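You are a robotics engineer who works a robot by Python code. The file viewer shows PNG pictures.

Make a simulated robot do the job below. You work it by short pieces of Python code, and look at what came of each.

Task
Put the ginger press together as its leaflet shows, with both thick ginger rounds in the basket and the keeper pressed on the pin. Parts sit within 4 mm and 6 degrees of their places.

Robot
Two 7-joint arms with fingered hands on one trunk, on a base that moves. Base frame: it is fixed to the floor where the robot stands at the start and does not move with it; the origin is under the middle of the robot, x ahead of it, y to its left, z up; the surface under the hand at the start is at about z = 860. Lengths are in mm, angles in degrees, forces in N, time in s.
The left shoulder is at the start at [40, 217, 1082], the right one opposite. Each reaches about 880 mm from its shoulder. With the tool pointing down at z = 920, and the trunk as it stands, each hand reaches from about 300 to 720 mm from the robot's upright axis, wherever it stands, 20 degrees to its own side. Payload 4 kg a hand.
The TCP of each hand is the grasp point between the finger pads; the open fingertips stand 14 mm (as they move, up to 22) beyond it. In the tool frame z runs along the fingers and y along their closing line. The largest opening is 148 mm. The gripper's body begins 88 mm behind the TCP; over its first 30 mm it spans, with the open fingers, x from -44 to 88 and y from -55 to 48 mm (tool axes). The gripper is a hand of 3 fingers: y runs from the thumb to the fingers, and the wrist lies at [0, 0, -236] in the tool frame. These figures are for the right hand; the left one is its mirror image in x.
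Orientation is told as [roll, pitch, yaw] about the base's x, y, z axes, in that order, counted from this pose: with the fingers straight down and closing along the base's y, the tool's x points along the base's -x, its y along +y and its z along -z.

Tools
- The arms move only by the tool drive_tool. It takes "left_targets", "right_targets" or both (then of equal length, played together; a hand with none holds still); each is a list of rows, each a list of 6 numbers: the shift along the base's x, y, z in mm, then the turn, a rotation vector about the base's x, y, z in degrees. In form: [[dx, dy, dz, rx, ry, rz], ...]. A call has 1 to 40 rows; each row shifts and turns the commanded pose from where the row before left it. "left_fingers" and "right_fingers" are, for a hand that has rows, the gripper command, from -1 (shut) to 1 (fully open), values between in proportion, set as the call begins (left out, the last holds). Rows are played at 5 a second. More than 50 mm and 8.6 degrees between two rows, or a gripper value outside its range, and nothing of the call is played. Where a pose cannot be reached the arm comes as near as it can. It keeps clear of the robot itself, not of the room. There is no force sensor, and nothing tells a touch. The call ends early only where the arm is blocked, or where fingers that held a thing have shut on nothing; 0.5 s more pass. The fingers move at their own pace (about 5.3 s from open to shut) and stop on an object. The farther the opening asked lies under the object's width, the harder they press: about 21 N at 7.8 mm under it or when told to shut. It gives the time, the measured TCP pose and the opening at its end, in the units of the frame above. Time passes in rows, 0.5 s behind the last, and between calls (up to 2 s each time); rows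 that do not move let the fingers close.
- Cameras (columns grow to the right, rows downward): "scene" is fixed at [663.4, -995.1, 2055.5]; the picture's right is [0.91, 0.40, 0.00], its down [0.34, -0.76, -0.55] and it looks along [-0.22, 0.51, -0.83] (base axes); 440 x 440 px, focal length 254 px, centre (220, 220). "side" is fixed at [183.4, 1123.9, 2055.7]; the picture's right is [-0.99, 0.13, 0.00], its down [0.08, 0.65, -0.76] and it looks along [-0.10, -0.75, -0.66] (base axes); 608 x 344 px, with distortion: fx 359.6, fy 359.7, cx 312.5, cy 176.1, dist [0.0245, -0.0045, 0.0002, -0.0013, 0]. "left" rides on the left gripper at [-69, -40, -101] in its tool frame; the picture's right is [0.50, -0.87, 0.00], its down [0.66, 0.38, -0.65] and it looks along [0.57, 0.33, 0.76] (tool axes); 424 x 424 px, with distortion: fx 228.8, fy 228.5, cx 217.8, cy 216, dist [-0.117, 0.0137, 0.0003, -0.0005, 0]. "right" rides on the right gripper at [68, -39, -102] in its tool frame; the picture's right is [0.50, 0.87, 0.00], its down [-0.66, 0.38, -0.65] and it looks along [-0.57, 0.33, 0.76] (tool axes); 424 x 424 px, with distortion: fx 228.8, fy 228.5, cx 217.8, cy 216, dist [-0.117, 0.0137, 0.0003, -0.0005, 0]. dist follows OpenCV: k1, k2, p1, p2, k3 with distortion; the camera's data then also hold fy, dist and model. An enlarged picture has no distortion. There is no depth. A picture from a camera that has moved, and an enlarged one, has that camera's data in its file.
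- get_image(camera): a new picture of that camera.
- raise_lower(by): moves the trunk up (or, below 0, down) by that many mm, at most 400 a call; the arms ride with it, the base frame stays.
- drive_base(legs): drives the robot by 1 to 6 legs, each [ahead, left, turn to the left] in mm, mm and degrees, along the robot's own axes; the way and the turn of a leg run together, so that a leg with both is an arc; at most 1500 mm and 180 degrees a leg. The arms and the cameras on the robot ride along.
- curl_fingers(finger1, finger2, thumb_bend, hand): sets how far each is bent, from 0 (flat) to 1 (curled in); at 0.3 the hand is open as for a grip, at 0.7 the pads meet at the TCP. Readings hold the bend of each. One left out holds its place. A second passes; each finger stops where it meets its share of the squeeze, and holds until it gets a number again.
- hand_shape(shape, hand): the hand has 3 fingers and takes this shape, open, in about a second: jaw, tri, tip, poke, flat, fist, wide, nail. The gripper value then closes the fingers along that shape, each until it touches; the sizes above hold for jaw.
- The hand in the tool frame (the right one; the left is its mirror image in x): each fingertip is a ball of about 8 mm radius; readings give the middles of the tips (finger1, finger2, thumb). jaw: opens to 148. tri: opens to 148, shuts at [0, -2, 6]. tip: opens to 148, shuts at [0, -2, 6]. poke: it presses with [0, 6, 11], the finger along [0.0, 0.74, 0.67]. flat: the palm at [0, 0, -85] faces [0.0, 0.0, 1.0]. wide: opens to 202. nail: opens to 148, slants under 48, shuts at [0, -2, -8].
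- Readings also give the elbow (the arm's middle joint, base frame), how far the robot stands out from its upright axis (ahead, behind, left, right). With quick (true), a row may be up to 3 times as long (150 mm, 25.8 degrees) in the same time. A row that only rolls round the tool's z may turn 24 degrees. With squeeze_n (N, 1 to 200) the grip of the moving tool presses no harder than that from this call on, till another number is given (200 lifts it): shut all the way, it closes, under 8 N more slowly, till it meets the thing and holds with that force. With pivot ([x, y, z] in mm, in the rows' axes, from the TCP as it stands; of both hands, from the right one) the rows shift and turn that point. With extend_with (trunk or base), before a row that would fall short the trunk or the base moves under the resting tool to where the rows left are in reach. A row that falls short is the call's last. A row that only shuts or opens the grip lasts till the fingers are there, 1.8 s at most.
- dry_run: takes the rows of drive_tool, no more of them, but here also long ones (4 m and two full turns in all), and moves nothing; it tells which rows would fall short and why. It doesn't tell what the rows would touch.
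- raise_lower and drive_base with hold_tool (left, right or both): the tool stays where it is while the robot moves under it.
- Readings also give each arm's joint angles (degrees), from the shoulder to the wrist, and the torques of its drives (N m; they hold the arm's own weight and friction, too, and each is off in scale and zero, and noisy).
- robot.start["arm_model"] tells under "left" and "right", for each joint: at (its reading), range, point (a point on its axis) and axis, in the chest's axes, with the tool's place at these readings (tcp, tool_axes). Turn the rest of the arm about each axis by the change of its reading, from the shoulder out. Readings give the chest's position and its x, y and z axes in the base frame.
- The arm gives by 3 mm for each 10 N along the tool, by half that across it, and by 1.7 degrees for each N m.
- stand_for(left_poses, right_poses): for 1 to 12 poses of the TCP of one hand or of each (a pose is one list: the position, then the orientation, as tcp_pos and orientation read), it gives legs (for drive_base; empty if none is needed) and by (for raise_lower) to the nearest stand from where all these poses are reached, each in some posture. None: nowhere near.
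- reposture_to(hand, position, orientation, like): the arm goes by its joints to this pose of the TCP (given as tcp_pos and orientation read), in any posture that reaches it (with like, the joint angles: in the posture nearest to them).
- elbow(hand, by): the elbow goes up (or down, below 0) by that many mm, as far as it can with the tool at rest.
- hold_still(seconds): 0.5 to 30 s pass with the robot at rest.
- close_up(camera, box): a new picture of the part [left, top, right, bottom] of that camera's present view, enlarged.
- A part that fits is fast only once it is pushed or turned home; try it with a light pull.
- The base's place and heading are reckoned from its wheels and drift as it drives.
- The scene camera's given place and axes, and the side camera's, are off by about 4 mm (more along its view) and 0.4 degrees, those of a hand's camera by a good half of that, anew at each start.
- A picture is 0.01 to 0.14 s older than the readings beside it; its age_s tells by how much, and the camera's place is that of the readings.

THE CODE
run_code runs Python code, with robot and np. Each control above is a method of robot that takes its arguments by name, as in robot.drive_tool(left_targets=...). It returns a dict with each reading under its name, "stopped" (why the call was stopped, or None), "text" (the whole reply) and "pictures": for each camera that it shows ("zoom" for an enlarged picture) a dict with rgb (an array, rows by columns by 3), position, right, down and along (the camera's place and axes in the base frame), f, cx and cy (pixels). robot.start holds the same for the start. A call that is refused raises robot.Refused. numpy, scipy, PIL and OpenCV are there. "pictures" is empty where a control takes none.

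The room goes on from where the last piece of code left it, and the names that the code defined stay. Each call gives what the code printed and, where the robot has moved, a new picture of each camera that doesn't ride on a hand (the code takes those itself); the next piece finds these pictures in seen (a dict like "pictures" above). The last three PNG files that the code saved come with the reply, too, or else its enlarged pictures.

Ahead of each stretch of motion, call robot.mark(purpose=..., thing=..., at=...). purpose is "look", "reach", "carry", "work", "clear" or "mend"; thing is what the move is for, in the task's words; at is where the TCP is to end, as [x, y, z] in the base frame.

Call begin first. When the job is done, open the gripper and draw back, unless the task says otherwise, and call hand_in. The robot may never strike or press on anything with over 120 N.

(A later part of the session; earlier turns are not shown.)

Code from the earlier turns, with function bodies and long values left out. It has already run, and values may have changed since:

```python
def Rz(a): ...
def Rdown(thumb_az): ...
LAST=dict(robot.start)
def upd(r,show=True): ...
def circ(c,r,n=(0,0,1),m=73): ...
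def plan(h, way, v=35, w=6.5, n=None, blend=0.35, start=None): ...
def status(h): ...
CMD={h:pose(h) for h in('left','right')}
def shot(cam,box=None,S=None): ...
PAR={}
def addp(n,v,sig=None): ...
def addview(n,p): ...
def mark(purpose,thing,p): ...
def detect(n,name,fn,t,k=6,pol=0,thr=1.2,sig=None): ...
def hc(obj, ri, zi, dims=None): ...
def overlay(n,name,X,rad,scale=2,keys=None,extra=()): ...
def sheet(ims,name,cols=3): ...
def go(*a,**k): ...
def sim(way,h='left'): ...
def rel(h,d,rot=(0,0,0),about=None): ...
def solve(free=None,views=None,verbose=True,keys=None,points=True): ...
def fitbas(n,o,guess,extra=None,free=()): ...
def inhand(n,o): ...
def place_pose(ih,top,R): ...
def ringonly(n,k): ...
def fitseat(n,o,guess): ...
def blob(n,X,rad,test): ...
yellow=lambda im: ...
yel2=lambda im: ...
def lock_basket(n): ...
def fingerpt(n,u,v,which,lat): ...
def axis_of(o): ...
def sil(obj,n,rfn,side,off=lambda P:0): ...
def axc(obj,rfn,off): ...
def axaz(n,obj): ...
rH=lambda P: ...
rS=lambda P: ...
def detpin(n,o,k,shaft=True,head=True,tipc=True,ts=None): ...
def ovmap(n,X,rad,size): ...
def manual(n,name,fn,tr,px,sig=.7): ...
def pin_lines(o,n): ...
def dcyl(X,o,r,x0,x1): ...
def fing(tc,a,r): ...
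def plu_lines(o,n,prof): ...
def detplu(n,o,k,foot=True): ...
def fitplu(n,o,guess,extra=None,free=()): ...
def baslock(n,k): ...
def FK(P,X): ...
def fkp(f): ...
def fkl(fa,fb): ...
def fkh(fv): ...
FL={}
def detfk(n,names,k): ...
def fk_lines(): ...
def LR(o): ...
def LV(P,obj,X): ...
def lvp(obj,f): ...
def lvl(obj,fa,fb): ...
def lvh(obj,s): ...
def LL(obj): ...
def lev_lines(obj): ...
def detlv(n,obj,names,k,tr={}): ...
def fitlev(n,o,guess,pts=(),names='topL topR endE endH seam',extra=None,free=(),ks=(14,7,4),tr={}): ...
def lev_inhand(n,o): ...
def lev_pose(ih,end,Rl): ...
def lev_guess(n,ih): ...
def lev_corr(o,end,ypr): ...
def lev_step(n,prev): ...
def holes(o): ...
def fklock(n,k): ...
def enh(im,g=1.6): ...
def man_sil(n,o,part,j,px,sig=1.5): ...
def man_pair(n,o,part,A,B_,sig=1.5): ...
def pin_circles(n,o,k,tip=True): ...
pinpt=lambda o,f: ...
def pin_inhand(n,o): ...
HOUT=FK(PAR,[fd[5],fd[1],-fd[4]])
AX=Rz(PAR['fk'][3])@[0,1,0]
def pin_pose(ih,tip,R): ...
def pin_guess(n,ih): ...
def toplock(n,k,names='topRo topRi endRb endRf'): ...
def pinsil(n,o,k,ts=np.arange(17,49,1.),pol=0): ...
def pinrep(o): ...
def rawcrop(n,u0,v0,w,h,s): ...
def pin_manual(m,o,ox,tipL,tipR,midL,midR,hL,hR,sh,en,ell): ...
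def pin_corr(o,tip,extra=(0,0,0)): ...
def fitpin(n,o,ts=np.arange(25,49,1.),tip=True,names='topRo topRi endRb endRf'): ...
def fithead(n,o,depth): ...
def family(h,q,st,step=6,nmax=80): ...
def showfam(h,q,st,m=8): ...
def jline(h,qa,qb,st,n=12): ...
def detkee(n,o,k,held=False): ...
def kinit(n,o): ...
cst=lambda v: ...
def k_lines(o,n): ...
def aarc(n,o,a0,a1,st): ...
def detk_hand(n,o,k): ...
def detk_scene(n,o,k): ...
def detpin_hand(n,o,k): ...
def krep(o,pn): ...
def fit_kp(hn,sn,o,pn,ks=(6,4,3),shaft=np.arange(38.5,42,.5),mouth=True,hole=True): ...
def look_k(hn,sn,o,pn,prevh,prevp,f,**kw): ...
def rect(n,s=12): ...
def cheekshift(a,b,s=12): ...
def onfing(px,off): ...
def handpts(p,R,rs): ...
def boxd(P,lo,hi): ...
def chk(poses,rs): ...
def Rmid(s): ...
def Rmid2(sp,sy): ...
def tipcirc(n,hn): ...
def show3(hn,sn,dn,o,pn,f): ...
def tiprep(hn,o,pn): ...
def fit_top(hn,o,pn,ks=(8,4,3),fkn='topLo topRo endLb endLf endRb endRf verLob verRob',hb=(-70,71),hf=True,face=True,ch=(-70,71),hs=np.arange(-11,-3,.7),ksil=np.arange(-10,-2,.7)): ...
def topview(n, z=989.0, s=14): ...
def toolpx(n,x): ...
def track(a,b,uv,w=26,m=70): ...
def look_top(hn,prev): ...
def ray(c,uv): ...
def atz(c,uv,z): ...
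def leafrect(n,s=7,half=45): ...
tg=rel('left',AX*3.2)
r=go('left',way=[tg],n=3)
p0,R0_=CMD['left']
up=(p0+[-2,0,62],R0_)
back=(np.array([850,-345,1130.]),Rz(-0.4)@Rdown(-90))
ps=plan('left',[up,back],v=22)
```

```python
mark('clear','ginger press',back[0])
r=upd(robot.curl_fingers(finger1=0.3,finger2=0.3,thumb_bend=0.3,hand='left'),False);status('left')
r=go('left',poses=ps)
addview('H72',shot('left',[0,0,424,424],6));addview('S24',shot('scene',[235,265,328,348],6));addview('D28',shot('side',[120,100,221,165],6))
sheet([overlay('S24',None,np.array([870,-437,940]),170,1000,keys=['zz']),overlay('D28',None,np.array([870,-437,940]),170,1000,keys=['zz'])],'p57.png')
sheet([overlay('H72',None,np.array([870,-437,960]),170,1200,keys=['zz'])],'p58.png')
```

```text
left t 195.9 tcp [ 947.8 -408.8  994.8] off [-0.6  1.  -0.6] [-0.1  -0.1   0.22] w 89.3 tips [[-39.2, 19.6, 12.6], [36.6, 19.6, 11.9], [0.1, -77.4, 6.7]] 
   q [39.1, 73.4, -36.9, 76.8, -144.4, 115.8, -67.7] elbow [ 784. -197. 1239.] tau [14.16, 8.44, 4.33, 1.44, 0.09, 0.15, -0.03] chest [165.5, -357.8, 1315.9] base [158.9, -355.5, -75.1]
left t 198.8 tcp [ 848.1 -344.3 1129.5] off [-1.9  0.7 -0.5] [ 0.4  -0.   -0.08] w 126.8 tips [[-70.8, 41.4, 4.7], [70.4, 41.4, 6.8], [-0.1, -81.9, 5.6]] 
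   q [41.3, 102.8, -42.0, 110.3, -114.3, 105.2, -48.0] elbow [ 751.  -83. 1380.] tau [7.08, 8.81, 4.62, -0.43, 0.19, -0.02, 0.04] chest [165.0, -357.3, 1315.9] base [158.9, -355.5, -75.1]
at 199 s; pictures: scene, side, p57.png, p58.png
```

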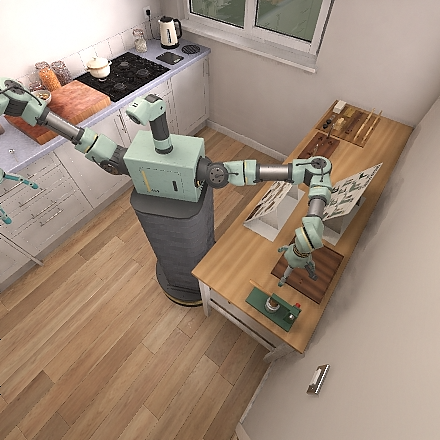

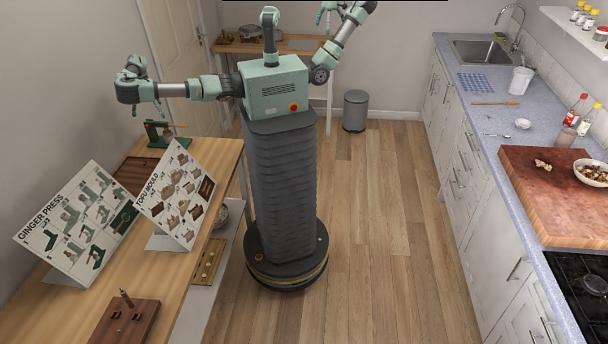

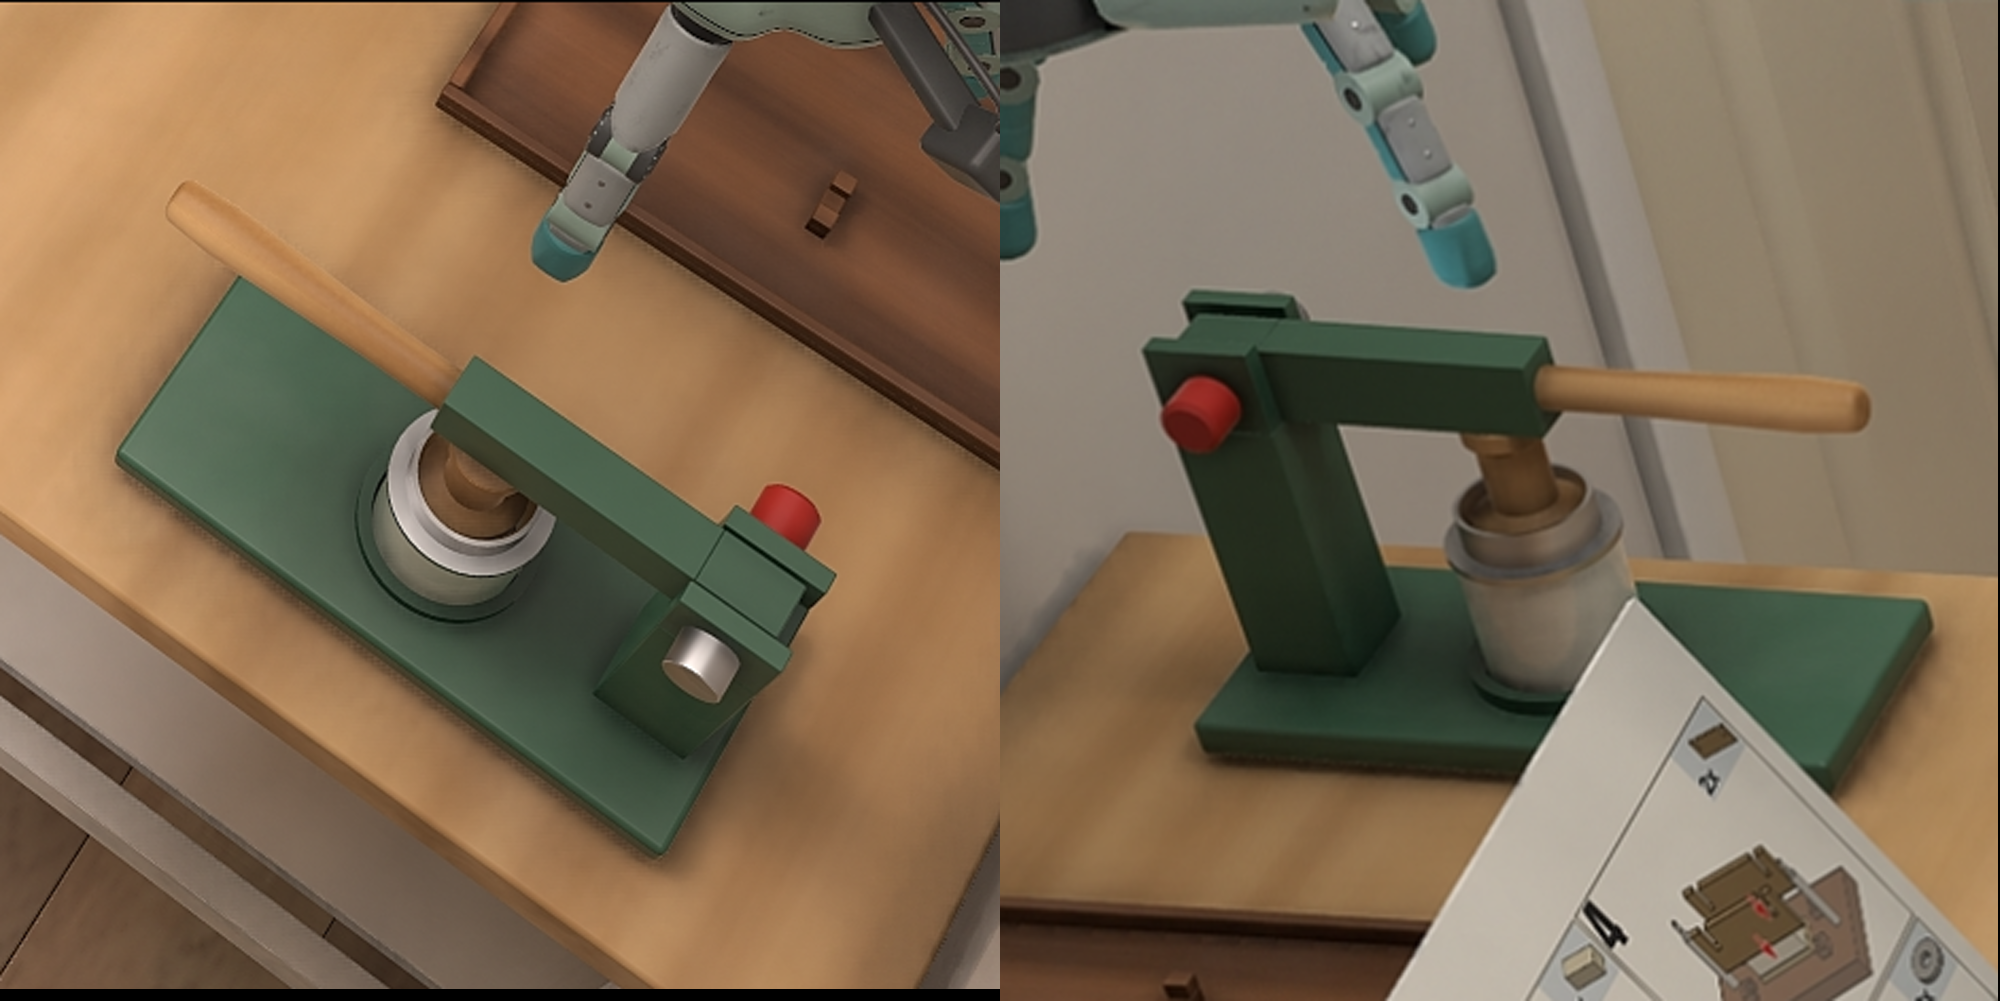

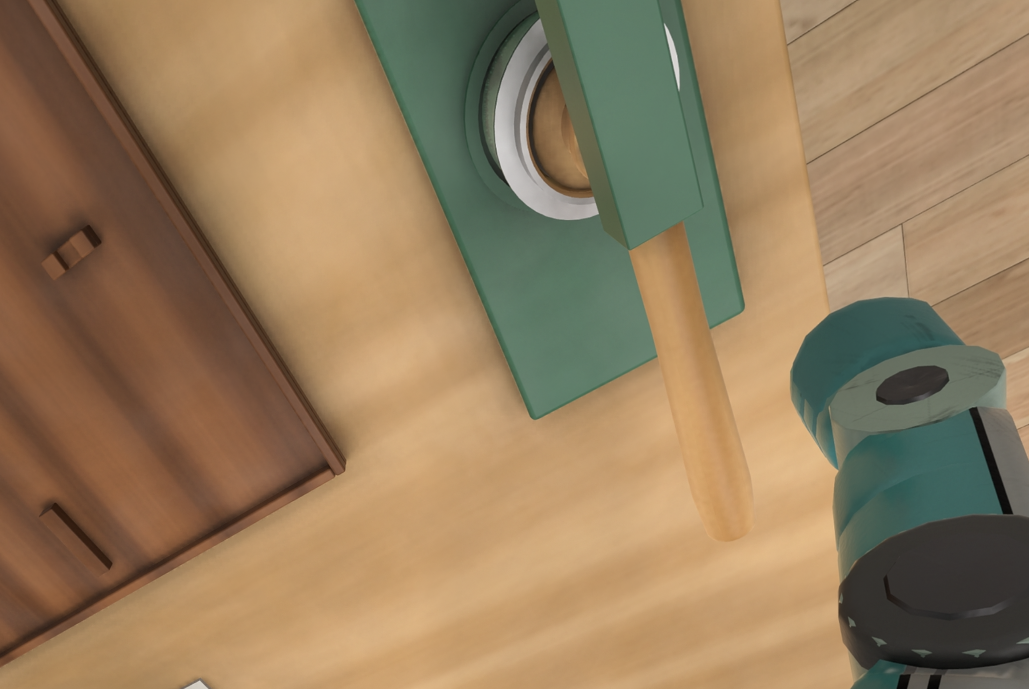

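```python
T_=np.arange(0,361,6.)
addp('pin@72',PAR['pin@57'].copy(),[.5,3,.5,1,1]);addp('kh@72',[*(HOUT+AX*18.3-[0,0,.9]),89.5,0],[.6,3,.6,1,1]);addp('lev@72',PAR['lev@39']+[0,.8,0,0,0,0],[1,2,1,2,2,2])
for k in(3,2):
    sn,dn,pn,o='S24','D28','pin@72','kh@72'
    for sd in(1,-1): detect(sn,f'pin_h{sd}',sil(pn,sn,rH,sd),np.arange(-12,-1,1.),k,thr=.8);detect(sn,f'kh_s{sd}',sil(o,sn,cst(9.9),sd),np.arange(-8,-1.5,1.),k,thr=.8)
    detect(sn,'pin_hb',axc(pn,rH,lambda P:-P['pin_d'][1]),aarc(sn,pn,100,261,8),k);detect(sn,'pin_hf',axc(pn,rH,cst(0.)),aarc(sn,pn,-80,81,8),k)
    detect(sn,'kh_ch',axc(o,cst(9.98),cst(-1.)),aarc(sn,o,-60,61,8),k,thr=.6)
    detect(dn,'kh_ch',axc(o,cst(9.98),cst(-1.)),aarc(dn,o,100,261,8),k,thr=.6);detect(dn,'kh_m',axc(o,cst(9.98),cst(-15.96)),aarc(dn,o,-80,81,8),k,thr=.6)
    solve(free=[pn,o],views=[sn,dn],verbose=(k==2))
krep(o,pn);print('span',round((PAR[o][:3]-PAR[pn][:3])@AX+1.02+PAR['pin_d'][1],2))
def all_lines(n): return [hc('ring',1,None)(PAR,T_),hc('bas@g',0,None)(PAR,T_),hc('bas@g',2,3)(PAR,T_),hc('plu@f',0,None)(PAR,T_),hc('plu@f',1,2)(PAR,T_),circ(PAR['cup@f'][:3]-[0,0,42.5],27.07)]+lev_lines('lev@72')+k_lines(o,n)[2:5]+pin_lines(pn,n)[4:6]+[FL[k](PAR,np.array([0,1.])) for k in('topLo','topRo','endLb','endRf')]
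sheet([overlay(n,None,np.array([900,-437,945]),105,950,keys=['zz'],extra=all_lines(n)) for n in('S24','D28')],'p59.png')
sheet([overlay('H72',None,np.array([862,-437,935]),55,800,keys=['zz'],extra=all_lines('H72')[:6]),overlay('H68',None,np.array([862,-445,945]),50,800,keys=['zz'],extra=all_lines('H68')[:6])],'p60.png')
for k in('cup@f','bas@g','plu@f'): print(k,(PAR[k][:2]-PAR['ring'][:2]).round(1))
```

```text
cost 12.8 155
pin@72 [ 947.19 -456.64  987.99   89.99    0.91] +- [0.15 0.22 0.5  0.82 0.81]
kh@72 [ 947.84 -399.88  988.5    89.36   -0.48] +- [0.14 0.19 0.27 0.88 0.93]
mouth [ 947.66 -415.84  988.63] tip [ 947.2  -404.3   988.83] mouth-tip (fork axes) [  0.61 -11.53  -0.2 ] mouth-HOUT [-0.19  3.26 -0.4 ] shoulder-HIN [-0.13 -0.28 -1.03]
span 71.52
cup@f [ 0.6 -0.1]
bas@g [ 0. -1.]
plu@f [ 0.3 -2.5]
at 199 s; pictures: p59.png, p60.png
```

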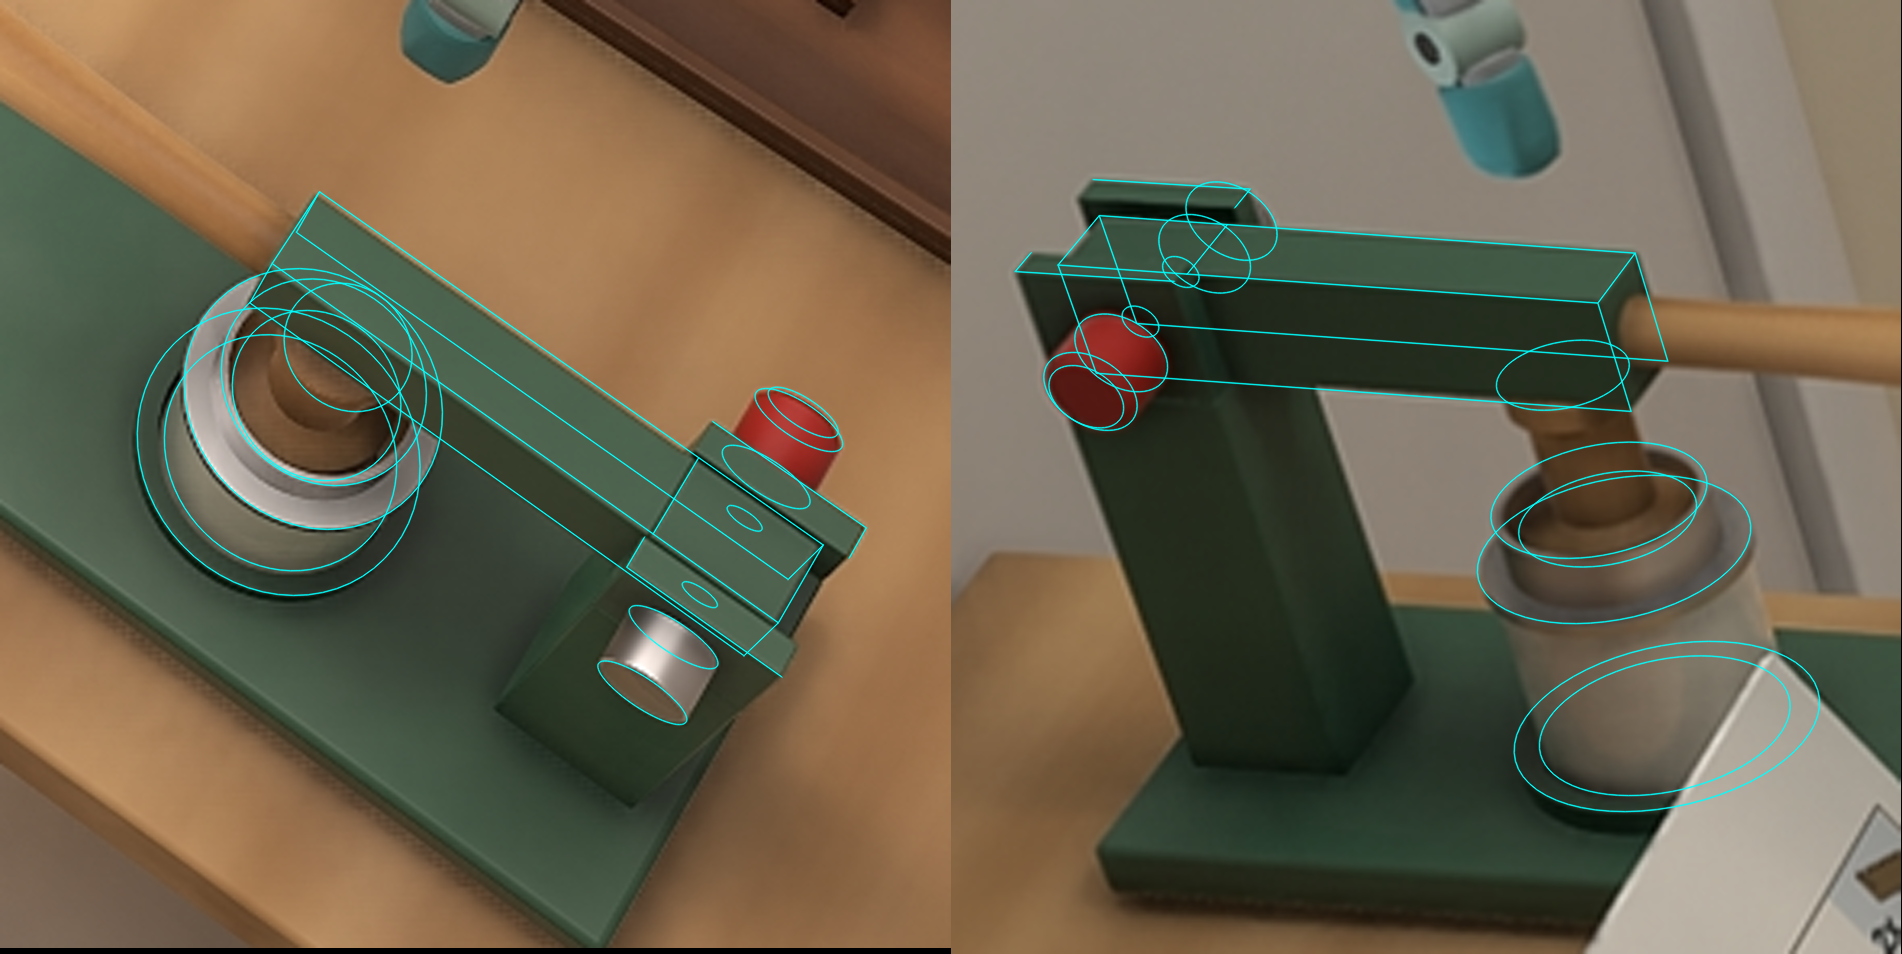

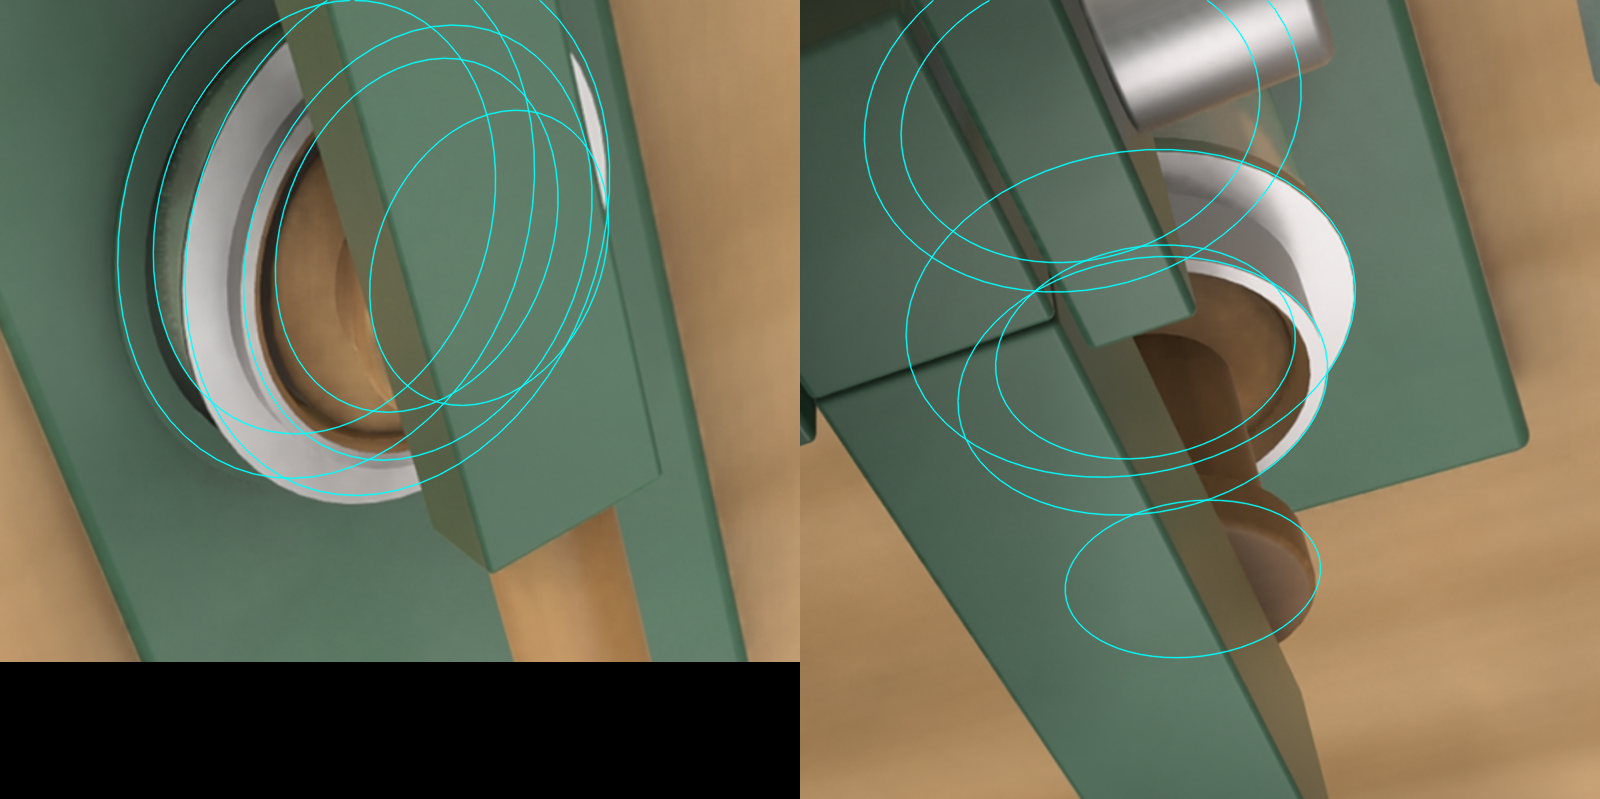

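Request:
hand_in()

```text
Handed in.
```

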